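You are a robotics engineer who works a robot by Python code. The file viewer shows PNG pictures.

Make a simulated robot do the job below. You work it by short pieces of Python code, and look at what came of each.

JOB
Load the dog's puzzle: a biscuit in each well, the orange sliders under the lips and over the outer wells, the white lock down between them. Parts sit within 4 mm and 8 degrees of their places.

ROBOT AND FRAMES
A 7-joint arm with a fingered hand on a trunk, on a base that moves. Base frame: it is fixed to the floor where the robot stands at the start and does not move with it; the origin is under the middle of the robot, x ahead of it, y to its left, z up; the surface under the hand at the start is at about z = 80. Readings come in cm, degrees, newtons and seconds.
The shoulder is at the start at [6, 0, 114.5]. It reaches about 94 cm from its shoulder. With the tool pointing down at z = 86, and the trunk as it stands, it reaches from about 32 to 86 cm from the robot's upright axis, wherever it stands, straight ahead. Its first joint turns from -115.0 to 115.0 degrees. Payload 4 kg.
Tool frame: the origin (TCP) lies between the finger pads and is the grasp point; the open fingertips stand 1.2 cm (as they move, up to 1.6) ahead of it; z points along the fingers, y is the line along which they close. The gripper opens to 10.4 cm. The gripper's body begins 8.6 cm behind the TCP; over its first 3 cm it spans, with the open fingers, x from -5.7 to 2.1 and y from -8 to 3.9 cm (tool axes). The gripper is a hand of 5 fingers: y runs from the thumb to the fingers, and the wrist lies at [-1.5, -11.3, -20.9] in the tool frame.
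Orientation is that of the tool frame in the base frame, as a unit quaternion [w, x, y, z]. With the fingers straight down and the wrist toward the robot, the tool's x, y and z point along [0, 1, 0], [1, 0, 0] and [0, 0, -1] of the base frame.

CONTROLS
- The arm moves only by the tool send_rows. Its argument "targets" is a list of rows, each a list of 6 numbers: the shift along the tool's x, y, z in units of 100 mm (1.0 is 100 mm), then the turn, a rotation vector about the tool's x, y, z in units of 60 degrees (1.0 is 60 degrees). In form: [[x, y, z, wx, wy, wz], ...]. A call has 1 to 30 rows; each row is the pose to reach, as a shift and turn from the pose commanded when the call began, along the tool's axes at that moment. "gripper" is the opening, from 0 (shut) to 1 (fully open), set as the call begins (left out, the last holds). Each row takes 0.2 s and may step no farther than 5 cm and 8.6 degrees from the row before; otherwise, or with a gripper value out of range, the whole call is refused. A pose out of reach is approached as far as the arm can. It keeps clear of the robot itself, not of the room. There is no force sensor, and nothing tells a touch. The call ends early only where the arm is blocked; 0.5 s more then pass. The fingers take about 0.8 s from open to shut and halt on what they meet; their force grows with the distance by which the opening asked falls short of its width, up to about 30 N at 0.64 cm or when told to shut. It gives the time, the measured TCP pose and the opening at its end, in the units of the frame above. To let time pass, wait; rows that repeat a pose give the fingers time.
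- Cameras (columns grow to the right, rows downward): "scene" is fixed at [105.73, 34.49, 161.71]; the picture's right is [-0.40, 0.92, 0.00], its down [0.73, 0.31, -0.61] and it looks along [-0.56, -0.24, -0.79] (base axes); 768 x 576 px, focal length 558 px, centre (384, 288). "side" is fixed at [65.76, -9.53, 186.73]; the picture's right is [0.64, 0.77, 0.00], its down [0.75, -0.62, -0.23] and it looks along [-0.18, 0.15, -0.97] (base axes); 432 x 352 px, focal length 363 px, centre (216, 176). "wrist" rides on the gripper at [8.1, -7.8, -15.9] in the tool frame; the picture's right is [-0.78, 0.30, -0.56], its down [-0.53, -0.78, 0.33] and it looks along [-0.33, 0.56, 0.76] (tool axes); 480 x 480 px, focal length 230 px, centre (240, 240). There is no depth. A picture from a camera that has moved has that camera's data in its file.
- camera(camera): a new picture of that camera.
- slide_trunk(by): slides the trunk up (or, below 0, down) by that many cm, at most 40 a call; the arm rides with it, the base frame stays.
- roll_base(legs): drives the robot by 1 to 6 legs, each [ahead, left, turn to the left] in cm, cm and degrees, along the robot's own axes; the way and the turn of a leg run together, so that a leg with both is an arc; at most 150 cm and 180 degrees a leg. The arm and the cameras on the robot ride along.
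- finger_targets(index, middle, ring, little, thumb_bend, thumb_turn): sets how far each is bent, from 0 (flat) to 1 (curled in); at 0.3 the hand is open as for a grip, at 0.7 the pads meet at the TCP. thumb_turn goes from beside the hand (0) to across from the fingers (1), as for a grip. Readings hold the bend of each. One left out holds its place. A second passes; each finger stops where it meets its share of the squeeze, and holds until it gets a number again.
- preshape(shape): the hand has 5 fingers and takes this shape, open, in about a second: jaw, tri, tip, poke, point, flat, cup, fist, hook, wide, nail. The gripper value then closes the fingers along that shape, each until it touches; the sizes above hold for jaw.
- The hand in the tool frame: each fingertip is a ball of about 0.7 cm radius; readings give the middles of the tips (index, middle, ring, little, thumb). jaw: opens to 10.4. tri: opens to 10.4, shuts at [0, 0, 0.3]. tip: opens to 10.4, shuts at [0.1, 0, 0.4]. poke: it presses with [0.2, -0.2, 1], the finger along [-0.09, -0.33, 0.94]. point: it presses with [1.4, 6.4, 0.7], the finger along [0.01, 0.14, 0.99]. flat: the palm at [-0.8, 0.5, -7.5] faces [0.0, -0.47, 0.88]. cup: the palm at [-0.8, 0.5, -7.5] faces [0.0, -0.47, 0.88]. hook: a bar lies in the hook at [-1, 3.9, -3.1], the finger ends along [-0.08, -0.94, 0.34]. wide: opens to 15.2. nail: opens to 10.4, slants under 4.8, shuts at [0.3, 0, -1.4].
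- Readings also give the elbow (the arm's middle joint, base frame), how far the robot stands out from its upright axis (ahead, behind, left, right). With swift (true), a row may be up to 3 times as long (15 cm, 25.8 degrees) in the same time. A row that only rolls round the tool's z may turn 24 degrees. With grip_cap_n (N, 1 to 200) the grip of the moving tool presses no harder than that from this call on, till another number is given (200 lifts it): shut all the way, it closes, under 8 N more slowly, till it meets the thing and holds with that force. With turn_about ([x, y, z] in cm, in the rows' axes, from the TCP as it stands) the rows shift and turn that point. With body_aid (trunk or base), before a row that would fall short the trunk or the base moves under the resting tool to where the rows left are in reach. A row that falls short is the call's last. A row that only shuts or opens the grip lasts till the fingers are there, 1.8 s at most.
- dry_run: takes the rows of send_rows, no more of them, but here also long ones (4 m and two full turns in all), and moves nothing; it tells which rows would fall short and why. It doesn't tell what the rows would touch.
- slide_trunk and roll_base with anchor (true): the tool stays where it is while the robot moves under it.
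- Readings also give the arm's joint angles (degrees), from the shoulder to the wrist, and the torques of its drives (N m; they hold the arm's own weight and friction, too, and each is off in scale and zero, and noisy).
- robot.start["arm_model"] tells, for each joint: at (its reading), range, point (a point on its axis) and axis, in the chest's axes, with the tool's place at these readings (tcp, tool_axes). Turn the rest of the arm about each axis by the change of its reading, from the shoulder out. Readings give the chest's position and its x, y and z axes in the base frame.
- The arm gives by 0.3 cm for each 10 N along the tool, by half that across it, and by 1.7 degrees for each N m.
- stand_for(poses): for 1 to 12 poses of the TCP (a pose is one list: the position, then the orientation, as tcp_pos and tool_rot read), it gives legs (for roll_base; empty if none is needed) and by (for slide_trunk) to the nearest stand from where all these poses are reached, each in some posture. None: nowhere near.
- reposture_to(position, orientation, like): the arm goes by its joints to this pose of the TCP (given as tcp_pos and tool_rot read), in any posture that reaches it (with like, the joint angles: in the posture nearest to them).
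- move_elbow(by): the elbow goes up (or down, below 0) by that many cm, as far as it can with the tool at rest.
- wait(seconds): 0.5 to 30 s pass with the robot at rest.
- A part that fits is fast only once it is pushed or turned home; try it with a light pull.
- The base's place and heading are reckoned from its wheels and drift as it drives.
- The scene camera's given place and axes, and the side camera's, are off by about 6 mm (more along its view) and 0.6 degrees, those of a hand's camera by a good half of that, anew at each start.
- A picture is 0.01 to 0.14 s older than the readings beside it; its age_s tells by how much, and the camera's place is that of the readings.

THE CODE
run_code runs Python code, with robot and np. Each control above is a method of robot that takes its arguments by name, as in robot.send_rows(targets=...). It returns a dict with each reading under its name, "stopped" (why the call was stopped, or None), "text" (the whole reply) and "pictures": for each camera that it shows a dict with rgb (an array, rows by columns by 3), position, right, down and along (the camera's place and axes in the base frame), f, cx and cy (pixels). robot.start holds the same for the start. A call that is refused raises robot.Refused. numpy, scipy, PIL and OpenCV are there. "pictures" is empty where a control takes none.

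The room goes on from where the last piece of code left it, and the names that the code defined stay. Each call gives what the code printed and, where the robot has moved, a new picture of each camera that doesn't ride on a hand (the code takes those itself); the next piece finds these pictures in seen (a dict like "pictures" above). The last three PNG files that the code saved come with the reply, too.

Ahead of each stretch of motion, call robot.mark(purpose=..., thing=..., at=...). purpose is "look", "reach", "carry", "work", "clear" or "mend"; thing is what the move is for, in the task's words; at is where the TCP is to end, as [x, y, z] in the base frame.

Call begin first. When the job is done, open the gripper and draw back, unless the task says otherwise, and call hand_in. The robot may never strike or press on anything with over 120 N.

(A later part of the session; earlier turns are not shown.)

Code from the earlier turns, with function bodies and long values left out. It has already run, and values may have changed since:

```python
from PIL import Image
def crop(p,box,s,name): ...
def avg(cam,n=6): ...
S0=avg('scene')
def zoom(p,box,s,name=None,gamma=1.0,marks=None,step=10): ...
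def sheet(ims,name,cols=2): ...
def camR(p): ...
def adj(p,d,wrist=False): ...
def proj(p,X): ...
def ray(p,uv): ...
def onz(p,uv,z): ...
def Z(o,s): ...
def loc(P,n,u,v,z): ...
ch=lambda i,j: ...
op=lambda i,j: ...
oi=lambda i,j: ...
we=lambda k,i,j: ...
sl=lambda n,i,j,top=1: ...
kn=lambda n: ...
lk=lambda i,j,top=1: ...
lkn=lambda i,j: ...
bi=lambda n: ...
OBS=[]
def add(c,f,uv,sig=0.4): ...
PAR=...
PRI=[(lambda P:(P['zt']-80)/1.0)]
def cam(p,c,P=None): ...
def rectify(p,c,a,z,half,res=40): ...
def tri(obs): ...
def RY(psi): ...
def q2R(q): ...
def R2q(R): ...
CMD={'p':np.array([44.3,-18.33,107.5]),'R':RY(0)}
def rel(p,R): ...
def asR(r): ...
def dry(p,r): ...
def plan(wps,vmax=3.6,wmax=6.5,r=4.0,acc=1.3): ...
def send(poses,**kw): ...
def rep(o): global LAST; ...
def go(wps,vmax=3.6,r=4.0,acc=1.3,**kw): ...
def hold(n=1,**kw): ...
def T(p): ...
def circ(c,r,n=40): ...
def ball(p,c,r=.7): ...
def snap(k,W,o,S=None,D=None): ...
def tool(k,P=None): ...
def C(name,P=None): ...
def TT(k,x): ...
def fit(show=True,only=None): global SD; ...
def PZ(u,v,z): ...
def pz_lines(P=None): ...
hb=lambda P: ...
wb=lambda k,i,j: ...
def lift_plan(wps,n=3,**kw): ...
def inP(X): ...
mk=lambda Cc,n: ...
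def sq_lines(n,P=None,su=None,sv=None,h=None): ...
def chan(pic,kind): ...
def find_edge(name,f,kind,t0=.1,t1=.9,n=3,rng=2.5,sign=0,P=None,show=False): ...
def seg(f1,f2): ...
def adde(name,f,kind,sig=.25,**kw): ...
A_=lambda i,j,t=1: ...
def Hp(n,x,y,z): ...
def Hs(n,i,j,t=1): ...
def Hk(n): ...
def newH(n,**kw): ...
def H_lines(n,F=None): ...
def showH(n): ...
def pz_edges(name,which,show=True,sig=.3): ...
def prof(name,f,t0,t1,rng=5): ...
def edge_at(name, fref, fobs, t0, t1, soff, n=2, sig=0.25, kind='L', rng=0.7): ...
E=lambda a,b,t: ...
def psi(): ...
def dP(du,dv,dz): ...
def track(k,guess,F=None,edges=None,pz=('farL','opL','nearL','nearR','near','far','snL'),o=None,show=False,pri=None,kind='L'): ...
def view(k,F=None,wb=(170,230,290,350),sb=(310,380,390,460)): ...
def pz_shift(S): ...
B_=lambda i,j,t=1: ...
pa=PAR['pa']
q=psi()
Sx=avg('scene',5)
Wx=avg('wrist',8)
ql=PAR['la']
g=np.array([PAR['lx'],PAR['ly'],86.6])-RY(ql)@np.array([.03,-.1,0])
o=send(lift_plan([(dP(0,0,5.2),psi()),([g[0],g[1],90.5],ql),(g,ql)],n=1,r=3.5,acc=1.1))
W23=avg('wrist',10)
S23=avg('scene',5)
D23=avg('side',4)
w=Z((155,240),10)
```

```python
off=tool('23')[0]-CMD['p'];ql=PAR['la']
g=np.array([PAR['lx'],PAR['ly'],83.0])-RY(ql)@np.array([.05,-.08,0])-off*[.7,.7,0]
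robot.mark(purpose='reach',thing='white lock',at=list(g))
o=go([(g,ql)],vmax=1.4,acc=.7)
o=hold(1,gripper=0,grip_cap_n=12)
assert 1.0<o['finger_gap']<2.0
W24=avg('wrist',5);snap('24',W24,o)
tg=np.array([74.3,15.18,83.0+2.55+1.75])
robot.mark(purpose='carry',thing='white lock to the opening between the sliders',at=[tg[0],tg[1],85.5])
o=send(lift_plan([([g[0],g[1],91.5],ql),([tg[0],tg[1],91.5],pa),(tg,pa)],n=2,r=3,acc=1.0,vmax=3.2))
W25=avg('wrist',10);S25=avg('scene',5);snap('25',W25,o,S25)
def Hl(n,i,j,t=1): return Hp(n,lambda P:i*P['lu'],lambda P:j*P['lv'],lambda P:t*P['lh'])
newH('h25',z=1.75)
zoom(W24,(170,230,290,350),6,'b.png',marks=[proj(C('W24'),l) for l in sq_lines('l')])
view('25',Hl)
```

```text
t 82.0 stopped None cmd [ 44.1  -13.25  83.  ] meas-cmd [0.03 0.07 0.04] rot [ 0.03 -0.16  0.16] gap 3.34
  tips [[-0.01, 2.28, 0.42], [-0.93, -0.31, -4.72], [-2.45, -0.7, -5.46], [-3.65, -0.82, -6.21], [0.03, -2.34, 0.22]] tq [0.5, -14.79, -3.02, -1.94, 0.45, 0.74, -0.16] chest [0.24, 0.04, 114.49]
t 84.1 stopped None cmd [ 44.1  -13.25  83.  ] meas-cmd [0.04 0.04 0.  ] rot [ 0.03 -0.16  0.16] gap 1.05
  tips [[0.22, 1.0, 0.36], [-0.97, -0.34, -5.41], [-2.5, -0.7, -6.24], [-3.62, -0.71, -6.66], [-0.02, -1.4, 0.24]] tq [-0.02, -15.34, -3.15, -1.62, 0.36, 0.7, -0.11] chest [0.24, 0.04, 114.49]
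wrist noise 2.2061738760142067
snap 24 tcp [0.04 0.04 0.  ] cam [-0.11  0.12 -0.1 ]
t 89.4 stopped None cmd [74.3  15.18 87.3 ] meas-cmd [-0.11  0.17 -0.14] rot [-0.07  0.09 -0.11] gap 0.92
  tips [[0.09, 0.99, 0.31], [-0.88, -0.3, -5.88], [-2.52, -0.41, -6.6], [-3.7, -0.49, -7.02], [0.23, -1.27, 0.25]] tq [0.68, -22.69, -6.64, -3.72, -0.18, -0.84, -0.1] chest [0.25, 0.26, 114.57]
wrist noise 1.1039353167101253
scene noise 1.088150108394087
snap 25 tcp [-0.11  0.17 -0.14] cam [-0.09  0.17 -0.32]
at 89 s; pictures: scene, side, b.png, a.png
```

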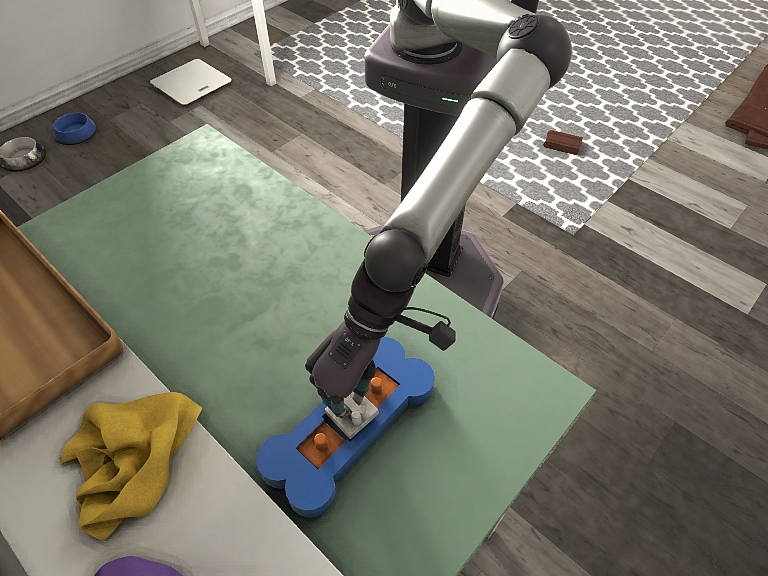

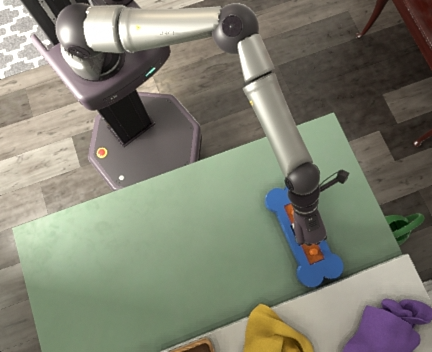

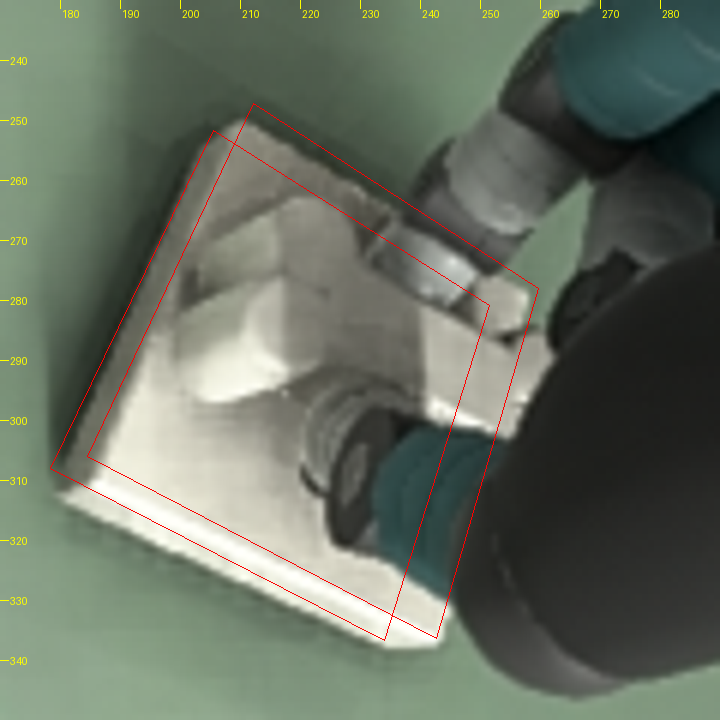

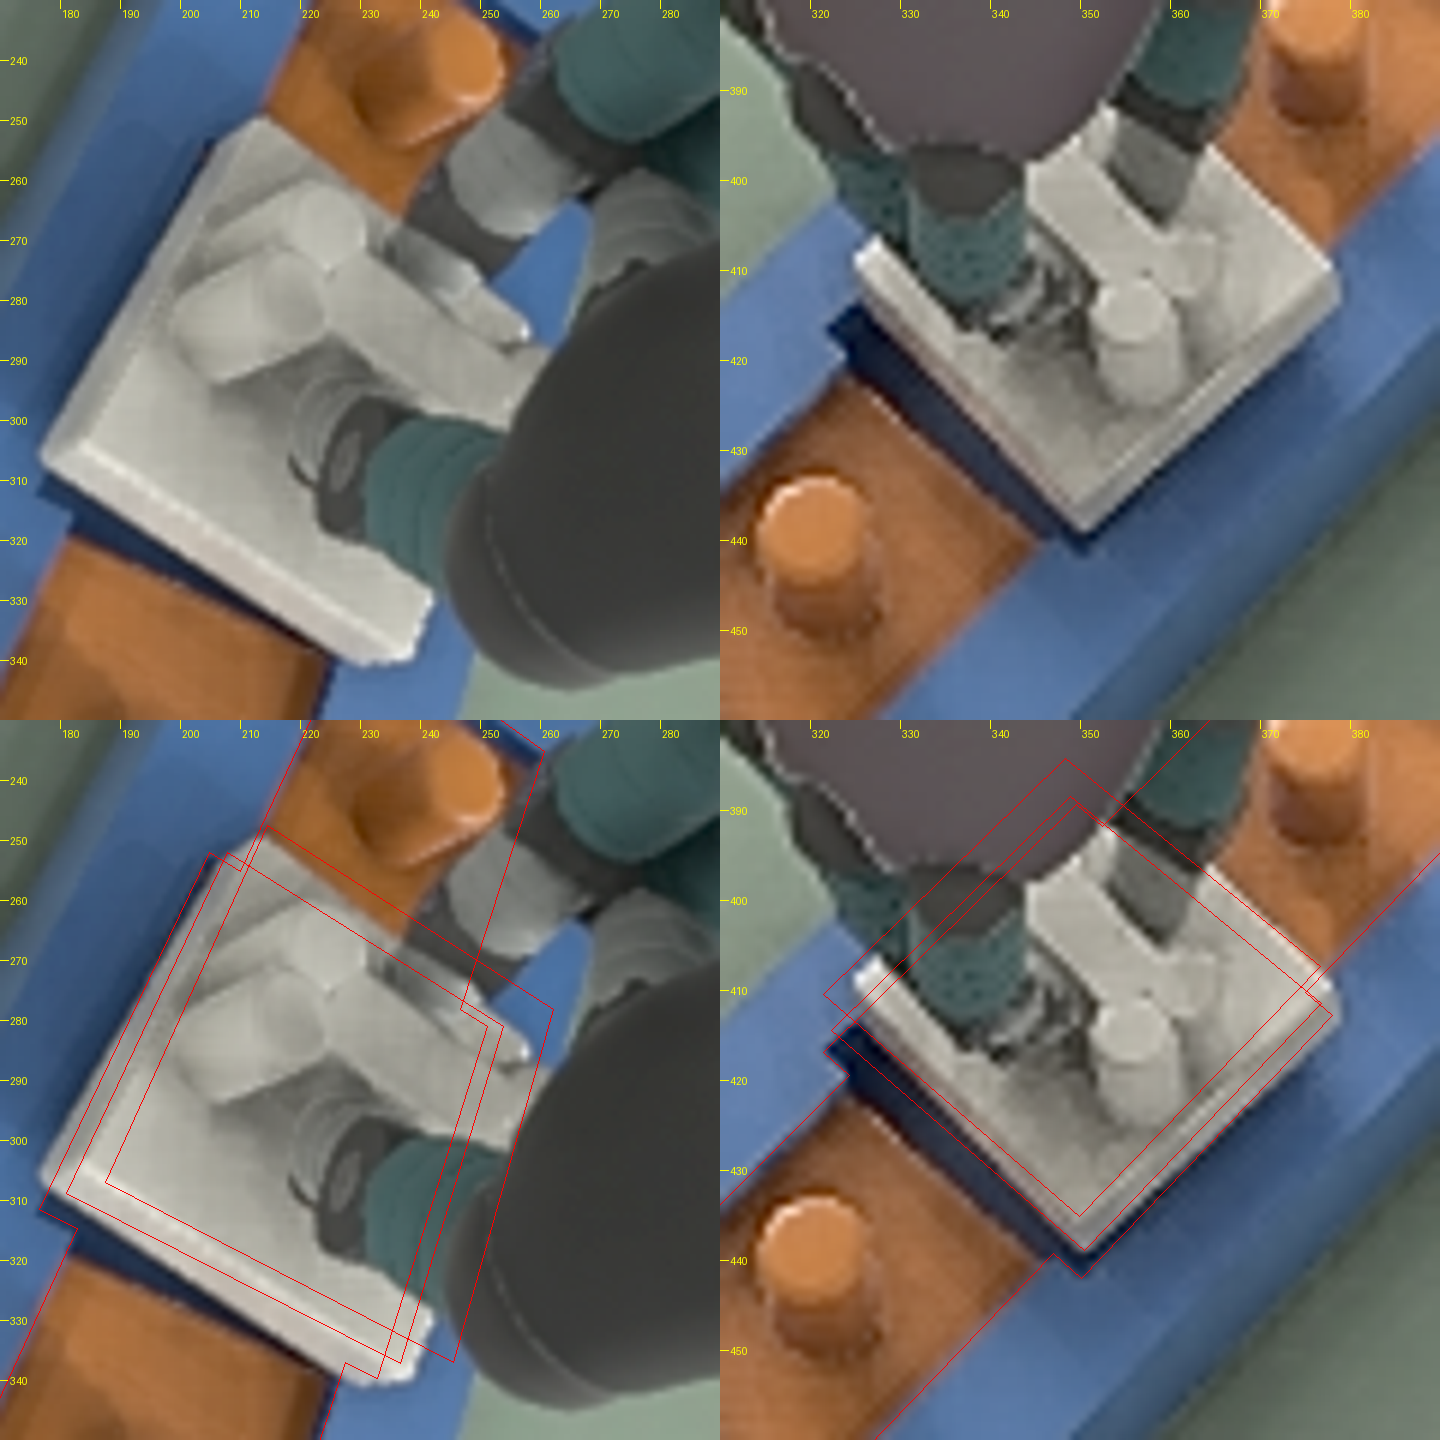

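```python
n='h25';newH(n,z=1.75,a=-6,u=-.2,v=.25)
w=Z((170,230),6);s=Z((310-80,380),9);n0=len(OBS)
for f,uv in [(Hl(n,1,1),(261,114)),(Hl(n,1,1,0),(222,142)),(Hl(n,-1,1,0),(38,459)),(Hl(n,1,-1),(534,325)),(Hl(n,-1,-1),(413,658)),(Hl(n,-1,-1,0),(362,665))]: add('W25',f,w(*uv),.8)
for f,uv in [(Hl(n,1,1,0),(1085,535)),(Hl(n,-1,1,0),(1340,297)),(Hl(n,-1,1),(1335,266)),(Hl(n,1,-1),(853,260))]: add('S25',f,s(*uv),.6)
fit(False,lambda k:k.startswith('h25'));showH(n);gs={k:PAR[n+k] for k in['u','v','z','a']};del OBS[n0:]
EL=[('W',(1,1),(1,-1),1,.05,.4,2),('W',(1,1),(1,-1),1,.82,.95,1),('W',(1,-1),(-1,-1),1,.87,.97,1),('W',(-1,-1),(-1,1),0,.05,.95,3),('W',(-1,1),(1,1),0,.05,.95,3),('S',(1,1),(1,-1),0,.1,.9,2),('S',(-1,-1),(-1,1),1,.55,.92,1),('S',(-1,1),(1,1),0,.1,.9,2),('S',(1,-1),(-1,-1),1,.03,.1,1)]
track('25',gs,F=Hl,edges=EL,pz=('opL','nearL','farL','near','far','snL'),show=True);view('25',Hl)
```

```text
h25 u=-0.28±0.04  v=0.21±0.04  z=1.55±0.08  a=-5.23±0.60  ru=0.66±1.06  rv=3.29±1.48
W25 0.04 38.0 | W25 0.14 24.1 | 
W25 0.08 54.4 | 
W25 0.14 90.8 | 
W25 0.23 93.2 | W25 0.24 95.1 | W25 0.29 94.3 | 
W25 -0.01 58.5 | W25 -0.06 58.3 | W25 -0.05 58.4 | 
S25 0.16 80.7 | S25 0.17 70.5 | 
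S25 -0.04 106.9 | 
S25 0.24 83.2 | S25 0.2 88.7 | 
S25 0.06 140.8 | 
h25 u=-0.23±0.02  v=0.26±0.02  z=1.56±0.04  a=-5.34±0.37  ru=0.98±0.76  rv=2.47±0.75
tool-cmd [-0.03  0.18 -0.2 ]
at 89 s; pictures: a.png
```

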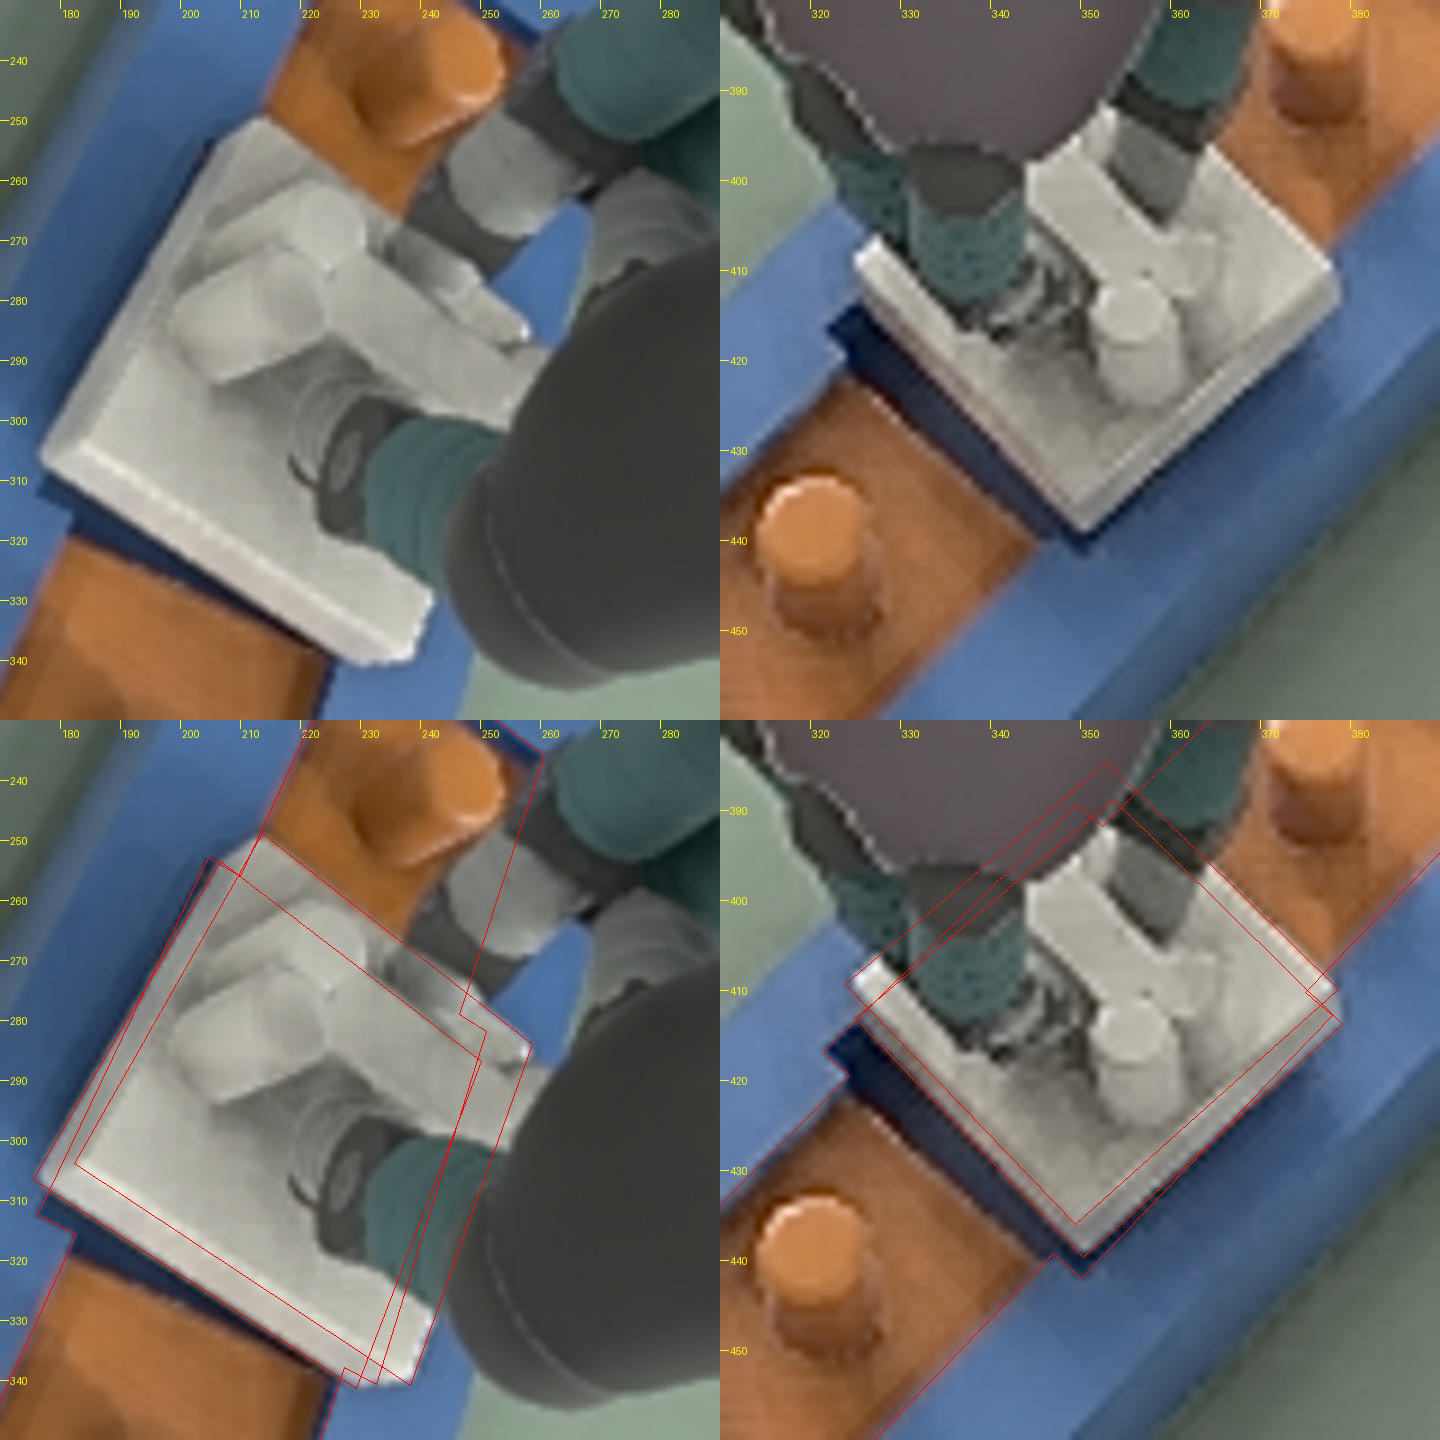

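```python
q0=psi();p0=CMD['p'].copy();p1=dP(.23-.02,-.2,-.15)
o=send([(p0+(p1-p0)*t,q0+5.3*t) for t in (.4,.8,1)])
track('26',dict(z=1.42,rv=2),F=Hl,edges=EL,pz=('opL','nearL','farL','near','far','snL'),show=True);view('26',Hl)
```

```text
t 90.4 stopped None cmd [74.44 14.93 87.15] meas-cmd [ 0.16 -0.04  0.05] rot [-0.22  0.27 -0.19] gap 0.84
  tips [[0.09, 0.99, 0.31], [-0.88, -0.3, -5.88], [-2.52, -0.41, -6.6], [-3.7, -0.49, -7.02], [0.18, -1.3, 0.28]] tq [0.49, -22.54, -6.02, -3.47, 0.06, -1.02, -0.15] chest [0.23, 0.21, 114.67]
wrist noise 1.278451897685578
scene noise 1.0866869886997816
snap 26 tcp [ 0.16 -0.04  0.05] cam [-0.06  0.16  0.01]
W26 -0.19 49.0 | W26 -0.49 13.0 | 
W26 -0.17 51.9 | 
W26 0.06 99.7 | 
W26 0.31 101.2 | W26 0.36 94.7 | W26 0.38 98.6 | 
W26 0.11 51.9 | W26 0.01 55.1 | W26 -0.02 58.4 | 
S26 0.18 63.6 | S26 0.15 70.5 | 
S26 -0.15 111.1 | 
S26 0.25 57.4 | S26 0.19 83.9 | 
S26 -0.01 111.9 | 
h26 u=0.05±0.02  v=-0.03±0.02  z=1.62±0.04  a=0.24±0.36  ru=1.00±0.77  rv=2.42±0.69
tool-cmd [ 0.03  0.11 -0.01]
at 90 s; pictures: scene, side, a.png
```

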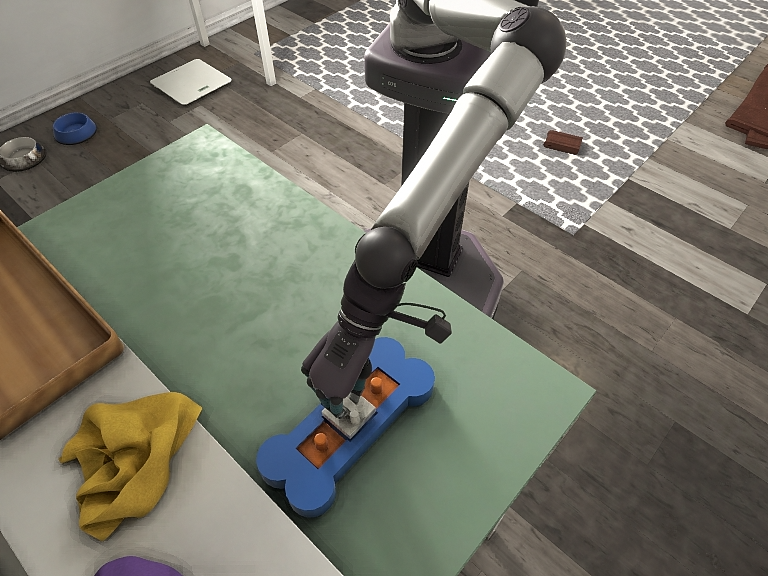

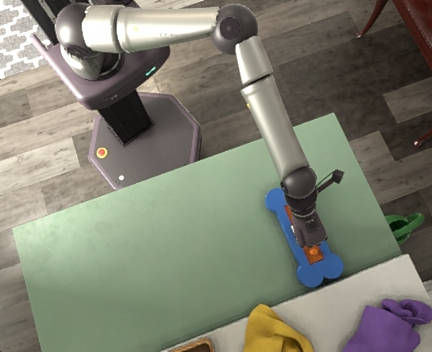

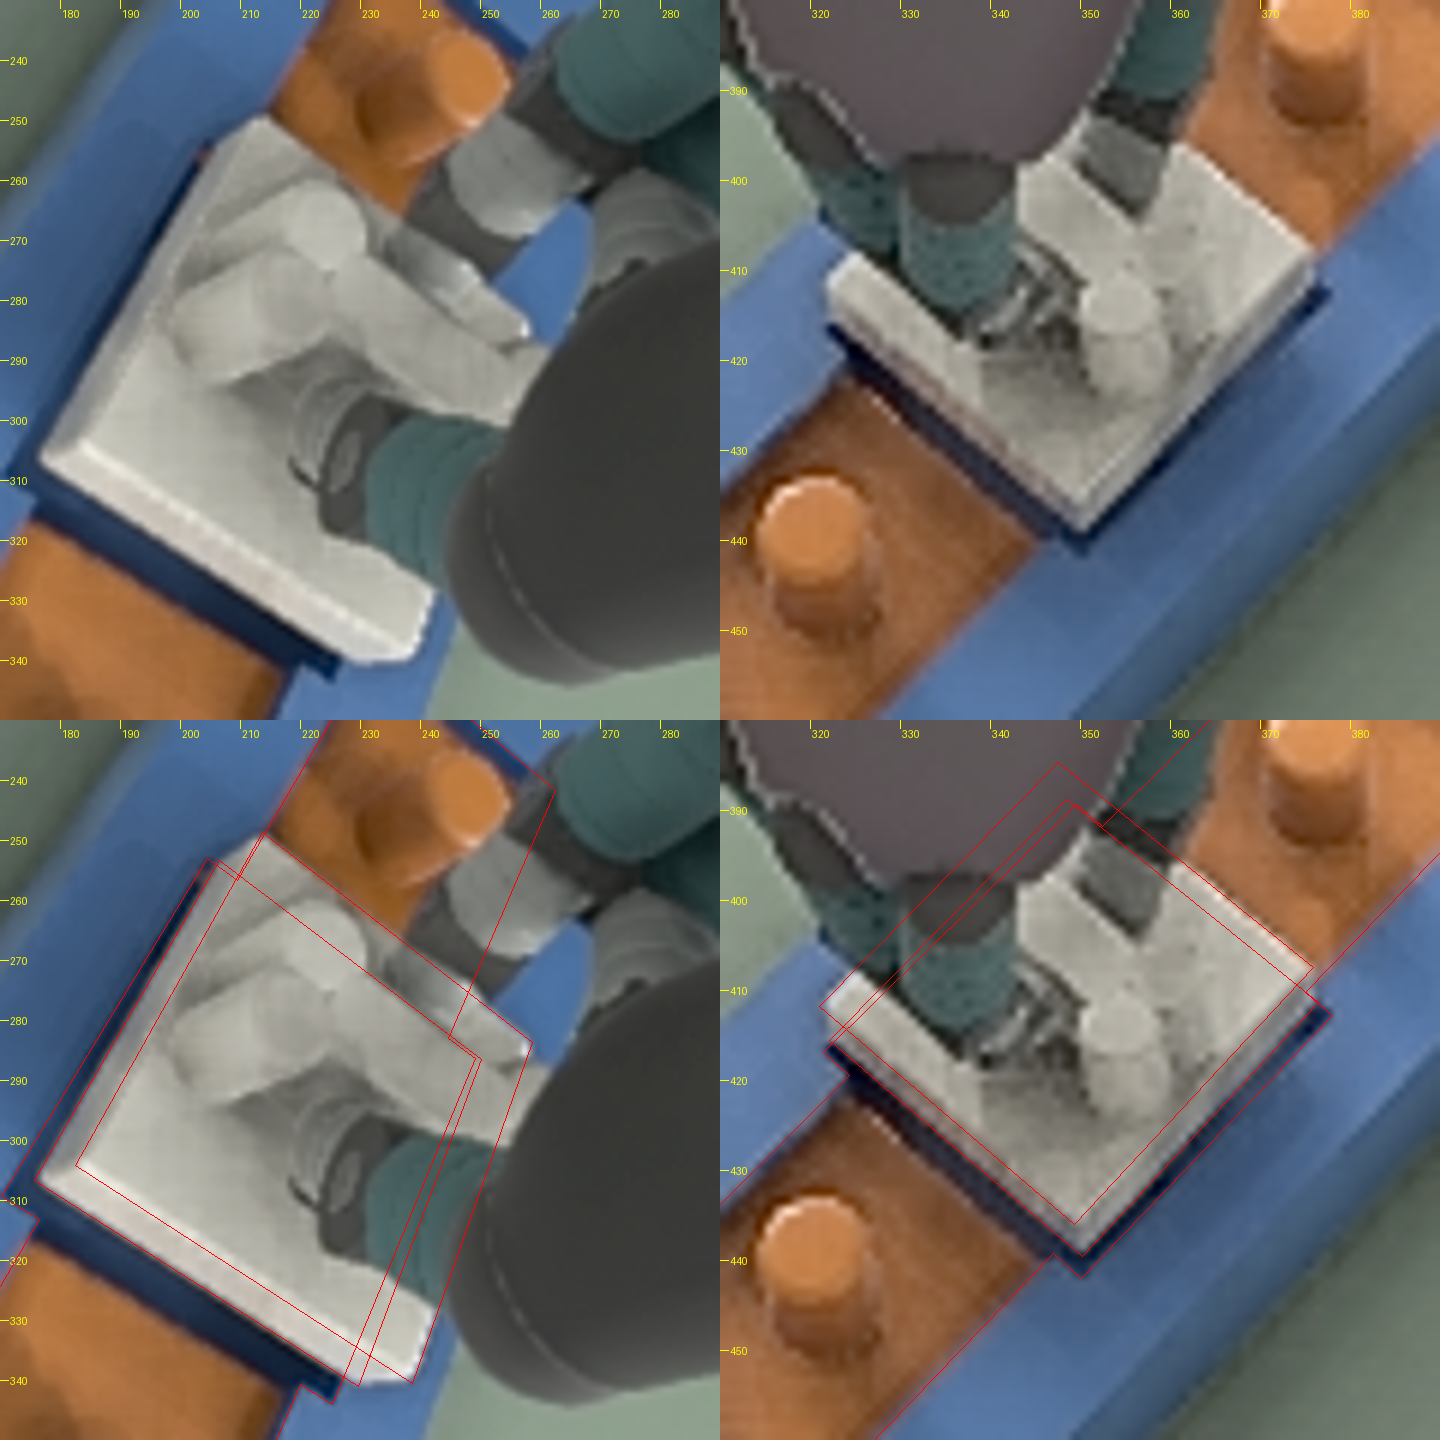

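```python
q=psi()-.15
o=send([(dP(-.05,.02,-d),q) for d in (.25,.55,.85,1.15,1.4,1.6)])
W27=avg('wrist',10);S27=avg('scene',5);snap('27',W27,o,S27);newH('h27');print(pz_shift(S27))
view('27',Hl)
```

```text
t 92.5 stopped None cmd [74.4  14.96 85.55] meas-cmd [-0.01 -0.04  0.05] rot [-0.14  0.18 -0.04] gap 0.87
  tips [[0.09, 0.99, 0.31], [-0.88, -0.3, -5.88], [-2.52, -0.41, -6.6], [-3.7, -0.49, -7.02], [0.15, -1.31, 0.32]] tq [1.11, -20.86, -5.85, -2.57, -0.12, -0.81, -0.23] chest [0.22, 0.23, 114.67]
wrist noise 1.2033106413416164
scene noise 1.087691818914682
snap 27 tcp [-0.01 -0.04  0.05] cam [ 0.02  0.11 -0.09]
[([0.019999999552965164, -0.0], 1.0), ([0.14000000059604645, 0.09000000357627869], 0.999)]
at 93 s; pictures: scene, side, a.png
```

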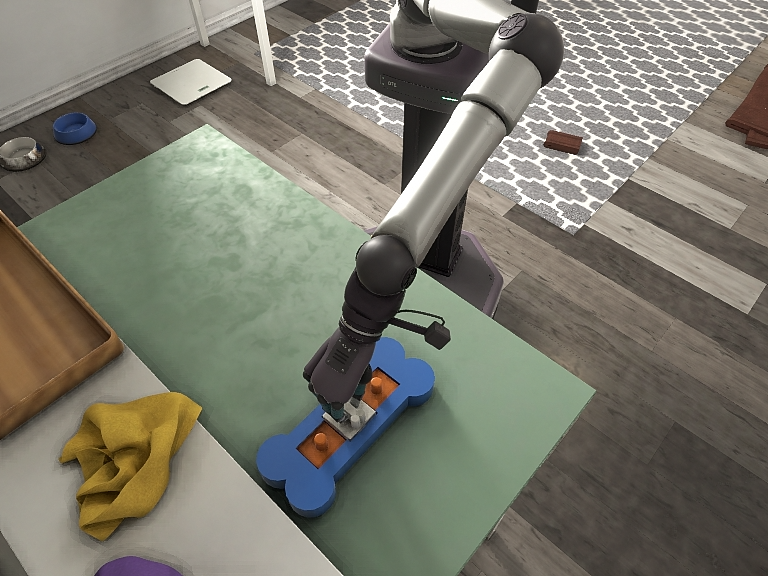

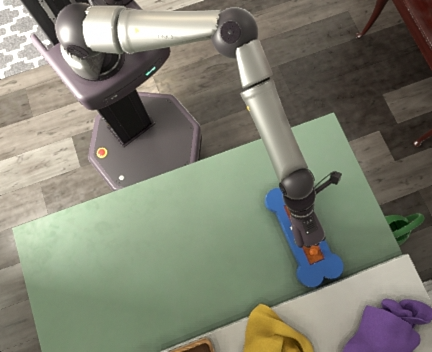

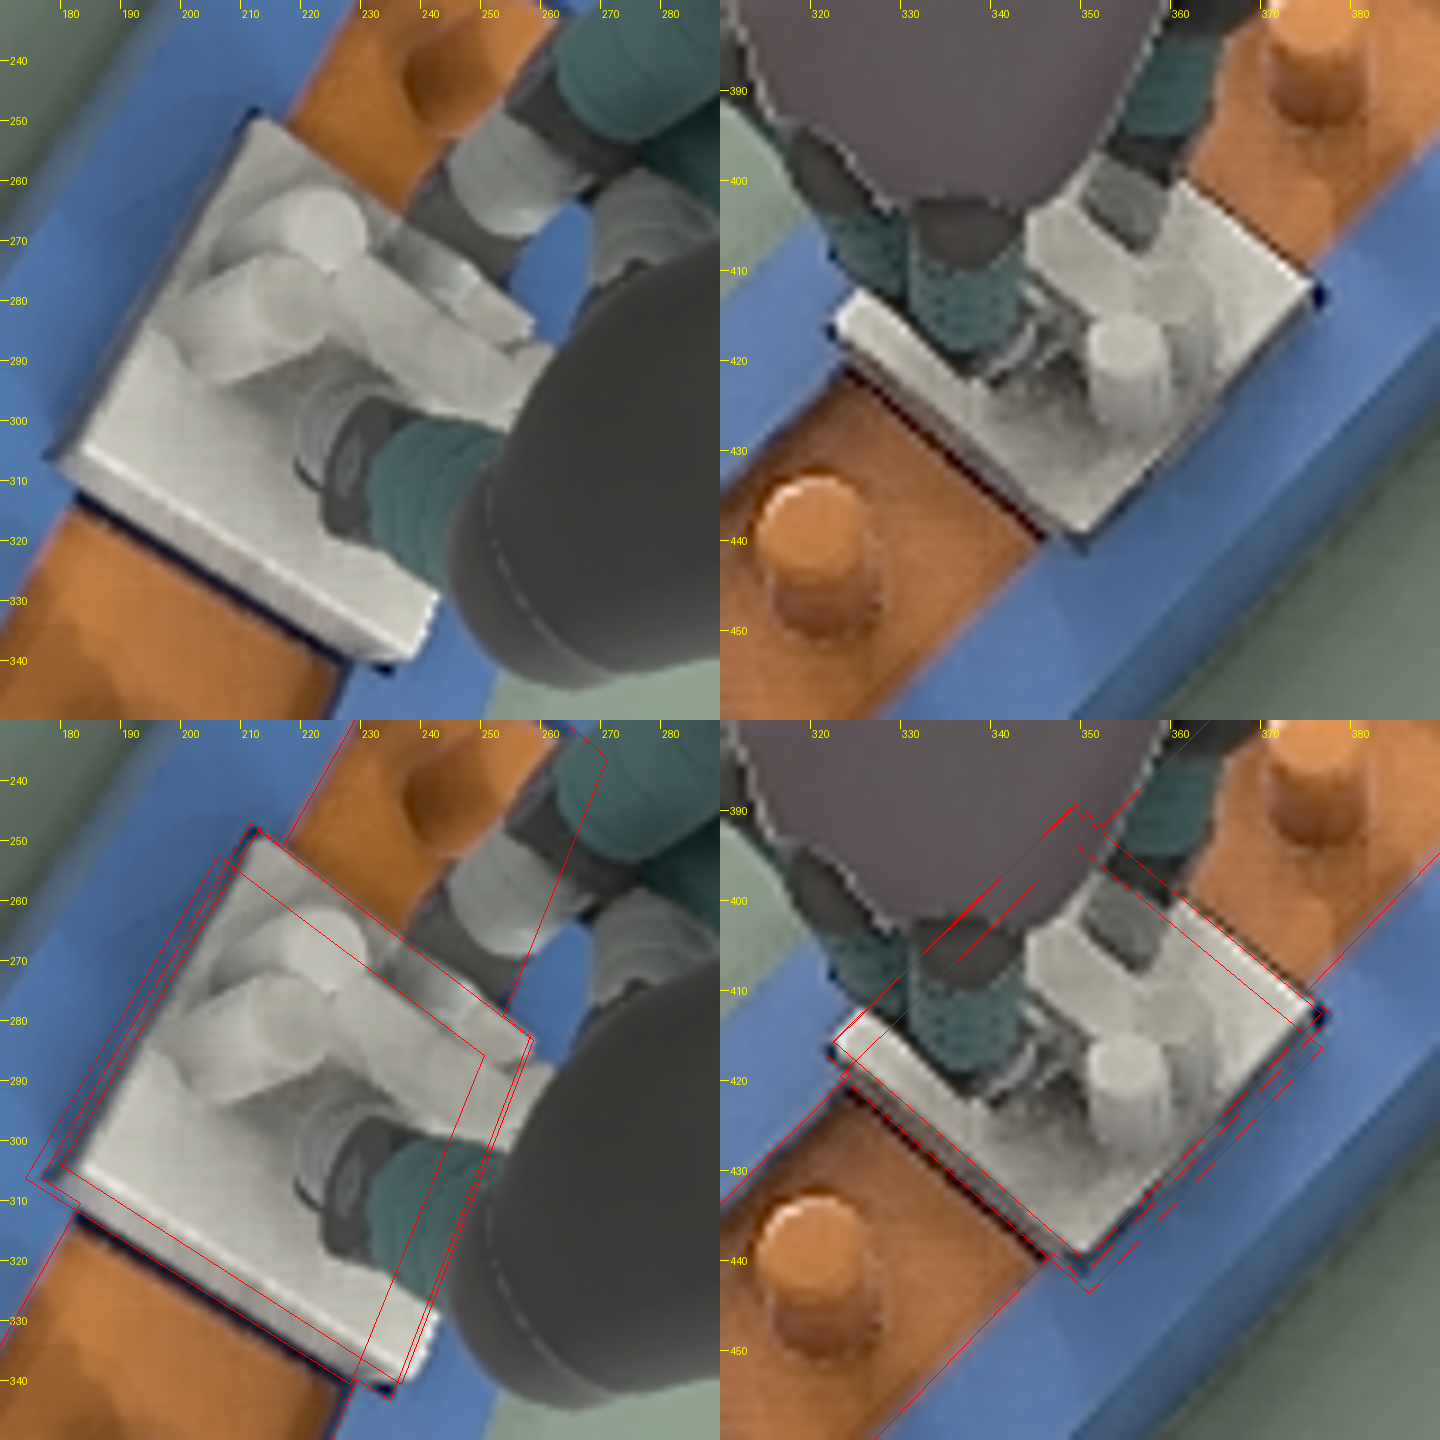

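```python
robot.mark(purpose='clear',thing='white lock',at=list(dP(0,0,6)))
o=hold(1,gripper=.3)
o=go([(dP(0,0,6),psi())],vmax=2.2,acc=.9)
W28=avg('wrist',10);S28=avg('scene',5);snap('28',W28,o,S28);newH('h28');print(pz_shift(S28))
pz_edges('W28',('near','far','nearL','farL'),show=False);fit(False,lambda k:k.startswith('t28_'))
newH('hA',u=6.01);newH('hB',u=-6.01)
mk=lambda c:[proj(C(c),l) for l in H_lines('h28',Hl)[1:]]+[proj(C(c),circ(Hk(n)(PAR),.85)) for n in('hA','hB')]+[proj(C(c),Hp('h28',i*PAR['bu'],j*PAR['bv'],PAR['lH'])(PAR)) for i in(-1,1) for j in(-1,1)]
sheet([zoom(W28,(125,215,265,395),5,gamma=.8),zoom(W28,(125,215,265,395),5,gamma=.8,marks=mk('W28'))],'a.png')
sheet([zoom(S28,(290,355,410,475),6,gamma=.8),zoom(S28,(290,355,410,475),6,gamma=.8,marks=mk('S28'))],'b.png')
```

```text
t 94.1 stopped None cmd [74.4  14.96 85.55] meas-cmd [ 0.01 -0.16 -0.05] rot [-0.21  0.27 -0.04] gap 3.12
  tips [[0.05, 2.34, 0.4], [-0.76, -0.46, -4.83], [-2.53, -0.61, -5.57], [-3.61, -0.83, -6.26], [0.08, -2.44, 0.3]] tq [0.15, -22.01, -6.08, -3.55, -0.03, -0.92, -0.09] chest [0.23, 0.22, 114.67]
t 95.5 stopped None cmd [74.4  14.96 91.55] meas-cmd [-0.06 -0.16 -0.15] rot [-0.14  0.18 -0.04] gap 3.12
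  tips [[0.05, 2.34, 0.4], [-0.82, -0.38, -4.7], [-2.45, -0.75, -5.61], [-3.61, -0.83, -6.26], [0.08, -2.44, 0.3]] tq [-0.18, -22.06, -6.34, -3.81, -0.11, -0.8, -0.07] chest [0.29, 0.2, 114.43]
wrist noise 3.4994105335628944
scene noise 1.0859166803586877
snap 28 tcp [-0.06 -0.16 -0.15] cam [-0.1  0.2 -0.3]
[([0.019999999552965164, -0.009999999776482582], 1.0), ([0.07999999821186066, 0.07000000029802322], 1.0)]
at 96 s; pictures: scene, side, a.png, b.png
```

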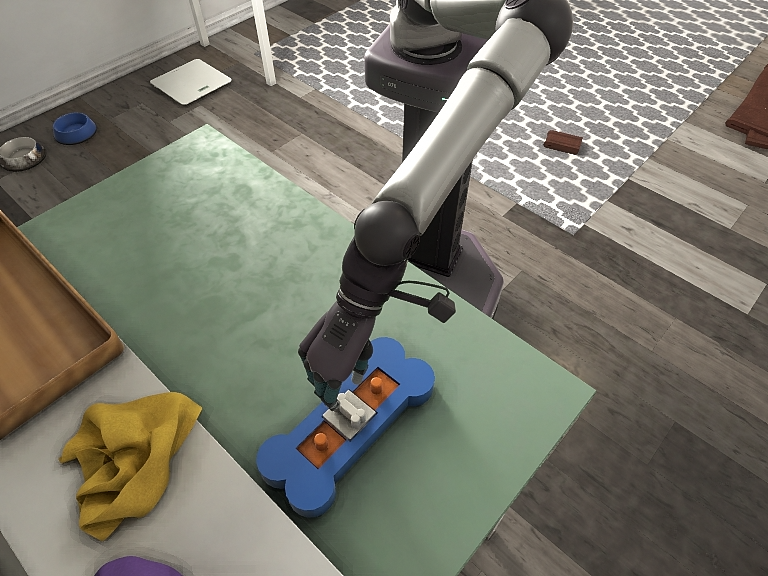

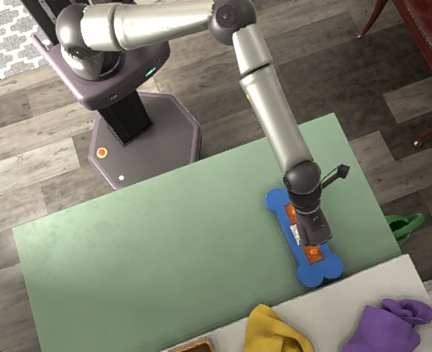

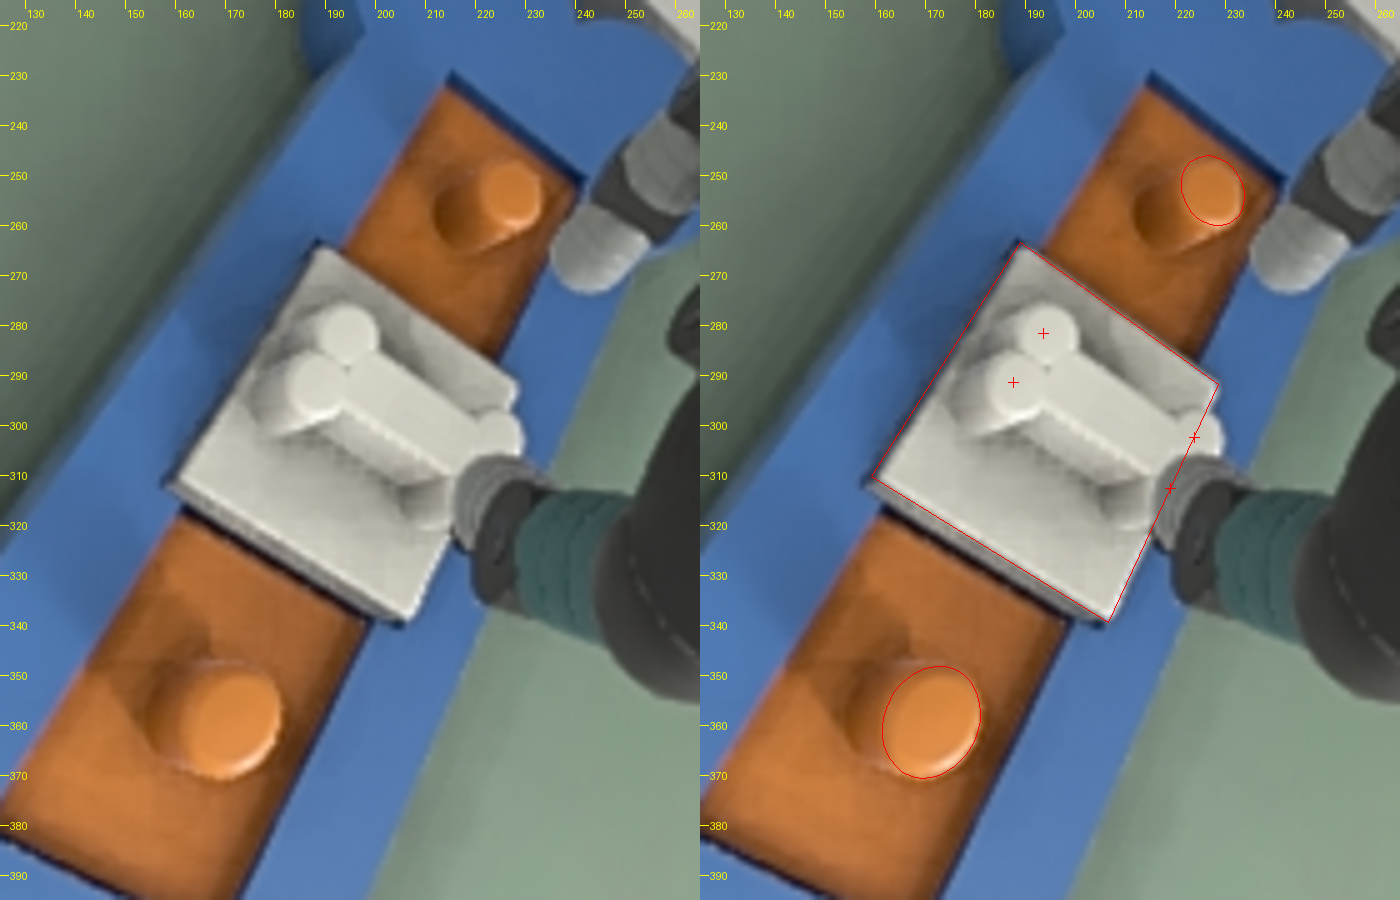

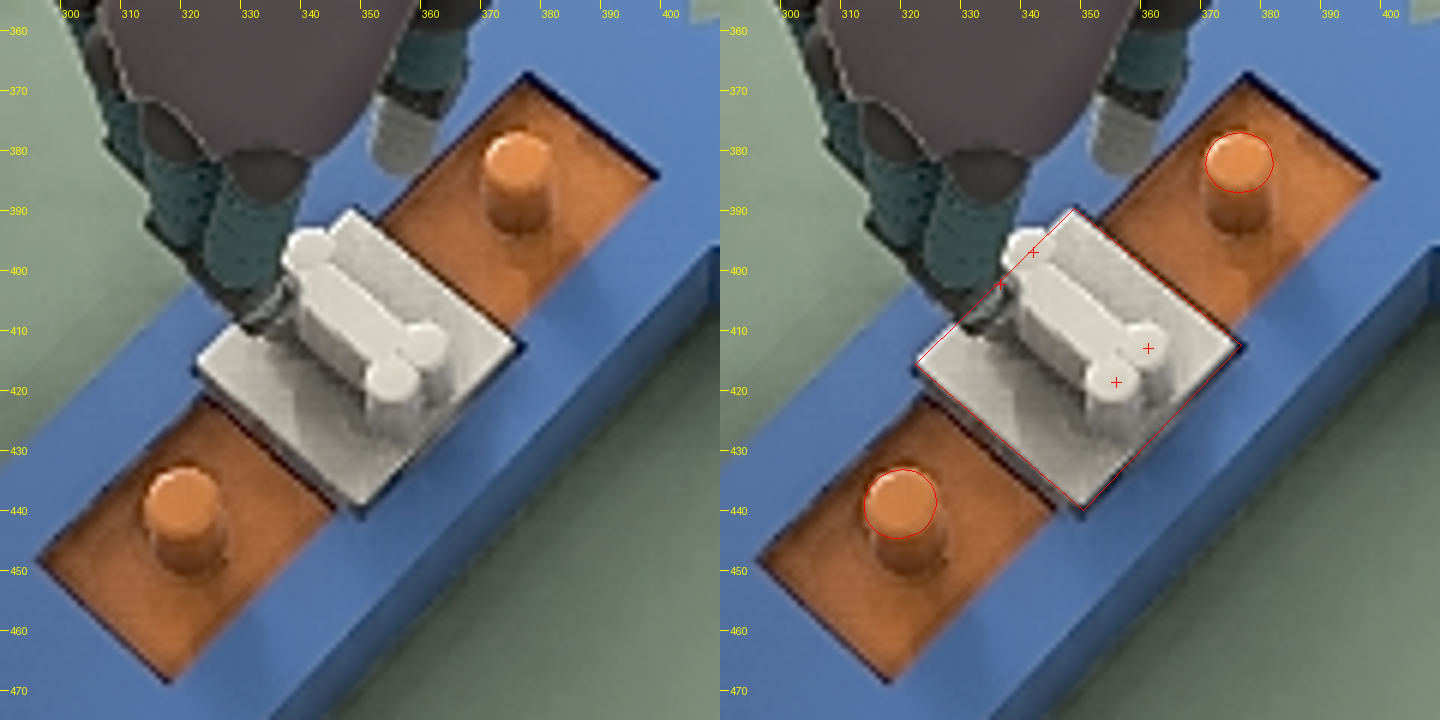

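```python
for a,b in [((194.4,281.9),(360.9,412.6)),((188.2,291.9),(355.4,418.3)),((225,302.5),(341.6,396.6))]:
    X=tri([(C('W28'),a),(C('S28'),b)]);print('lock lobe',inP(X).round(2),'height over seated',round(X[2]-PAR['zt']-PAR['Hf']-PAR['lH'],2))
for a,b in [((227,253.2),(320.3,438.4)),((171.3,360.2),(376.4,381.7))]:
    X=tri([(C('W28'),a),(C('S28'),b)]);print('knob',inP(X).round(2),'height over seated',round(X[2]-PAR['zt']-PAR['Hf']-PAR['kh'],2))
robot.mark(purpose='clear',thing='the loaded puzzle',at=[60,4,104])
o=go([([72,13.5,98],psi()),([60,4,104],-8)],gripper=1.0,r=5)
Sf=avg('scene',4);Df=avg('side',4);print(pz_shift(Sf))
sheet([zoom(Sf,(250,330,450,520),4,gamma=.8),zoom(Df,(250,170,360,296),6,gamma=.8)],'a.png')
```

```text
lock lobe [-0.07  2.31 87.77] height over seated 1.59
lock lobe [ 0.06  1.34 84.44] height over seated -1.73
lock lobe [-0.03 -1.36 87.82] height over seated 1.65
knob [ 5.93  0.03 85.6 ] height over seated 0.04
knob [-6.07 -0.07 85.48] height over seated -0.08
t 97.8 stopped None cmd [ 60.   4. 104.] meas-cmd [0.02 0.07 0.04] rot [ 0.    0.   -0.19] gap 9.58
  tips [[0.1, 5.69, 0.29], [-0.82, -0.38, -4.7], [-2.45, -0.75, -5.61], [-3.61, -0.83, -6.26], [0.04, -5.96, 0.12]] tq [-0.47, -13.86, -4.65, -6.07, 0.1, -0.66, -0.04] chest [0.1, 0.1, 114.58]
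scene noise 1.4477272170817272
side noise 1.1022929588913652
[([0.009999999776482582, -0.029999999329447746], 1.0), ([-0.009999999776482582, -0.019999999552965164], 1.0)]
at 102 s; pictures: scene, side, a.png
```

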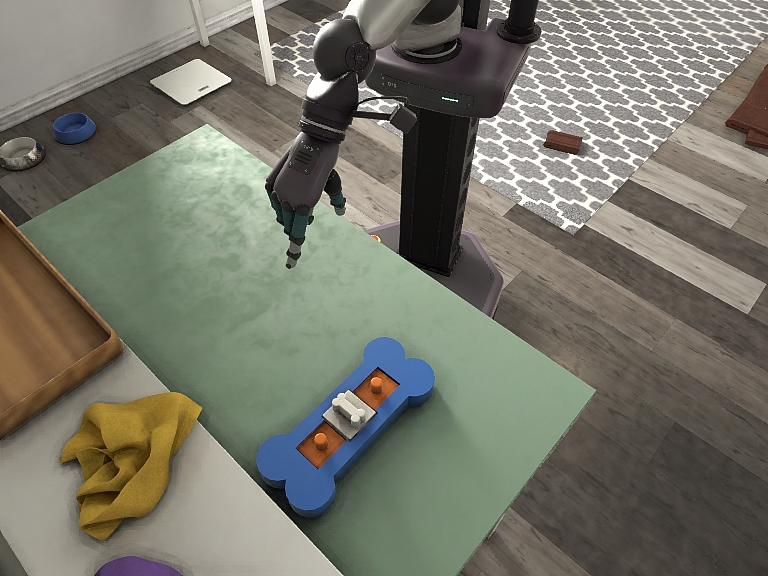

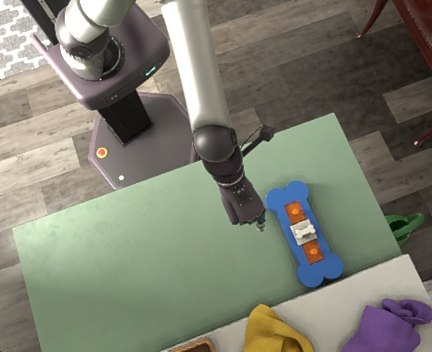

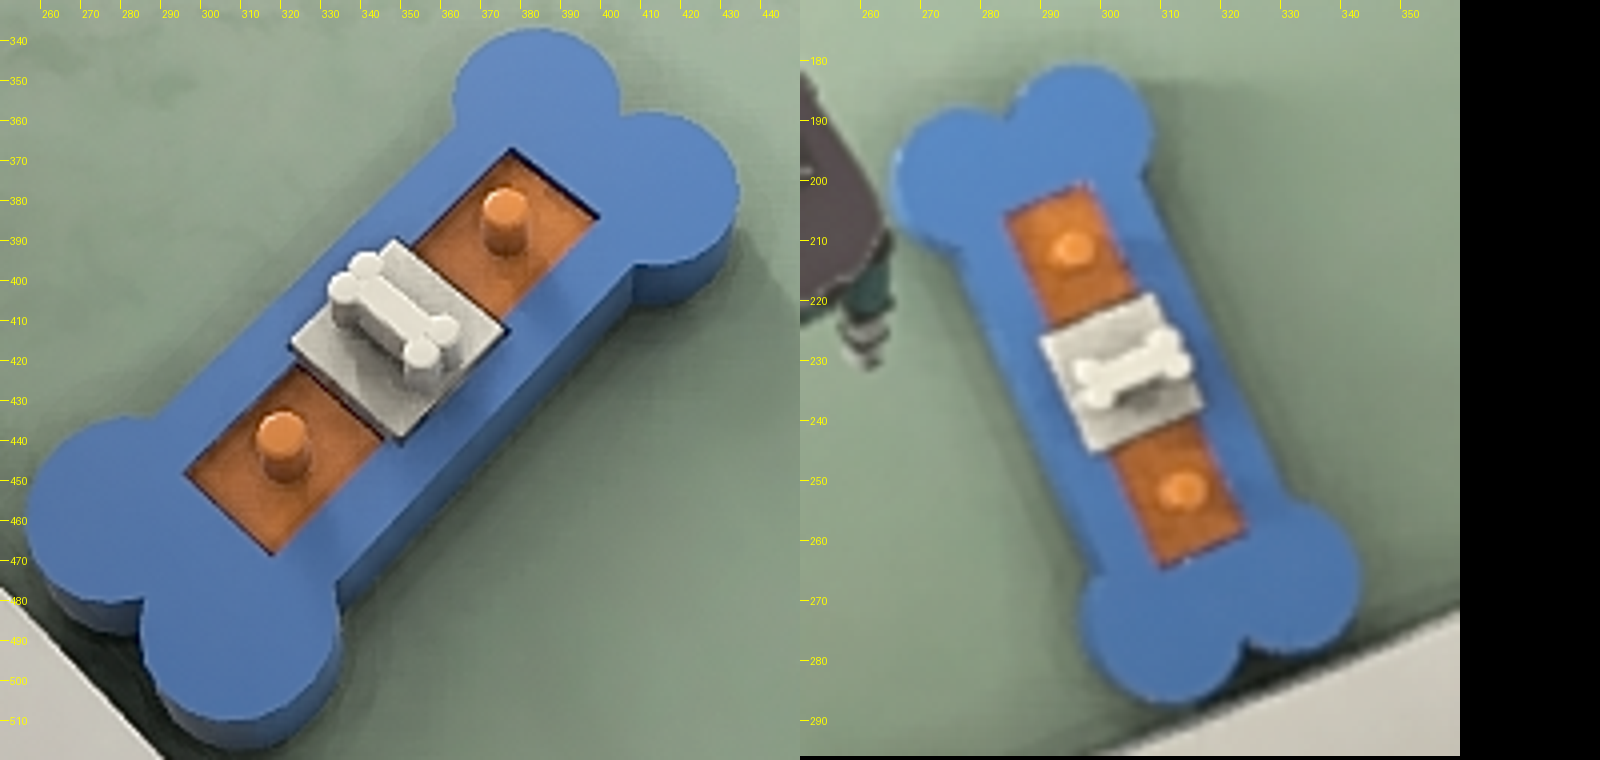

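```python
for a,b in [((194.4,281.9),(355.4,418.3)),((188.2,291.9),(360.9,412.6)),((225,302.5),(335.7,402.3))]:
    X=tri([(C('W28'),a),(C('S28'),b)]);print('lock lobe',inP(X).round(2),'height over seated',round(X[2]-PAR['zt']-PAR['Hf']-PAR['lH'],2))
print('nominal lobes at u=±%.2f v=±%.2f'%(PAR['bu'],PAR['bv']))
d=np.abs(Sf['rgb'].astype(float)-S0['rgb']).max(-1)
Image.fromarray(np.clip(d*3,0,255).astype(np.uint8)).save('a.png')
```

```text
lock lobe [ 0.59  1.84 86.18] height over seated 0.01
lock lobe [-0.58  1.86 86.2 ] height over seated 0.02
lock lobe [ 0.66 -2.07 86.14] height over seated -0.03
nominal lobes at u=±0.57 v=±1.94
at 102 s; pictures: a.png
```

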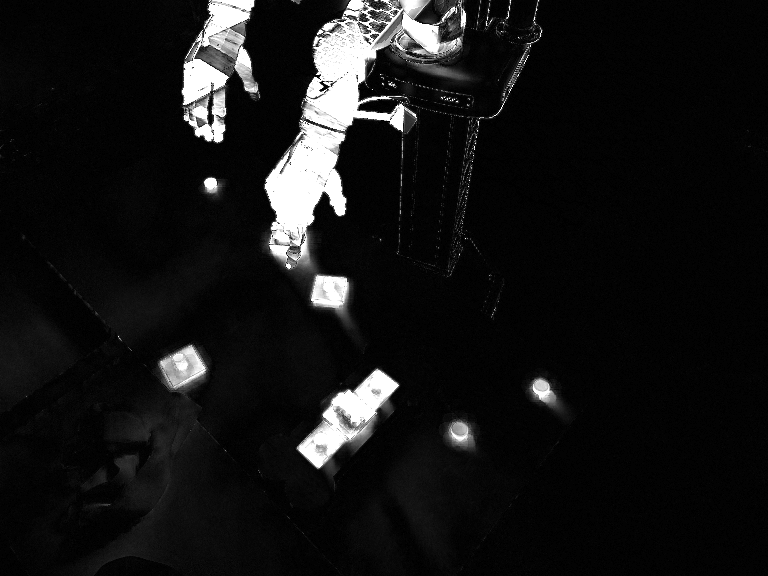

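Request:
hand_in()

```text
Handed in.
```

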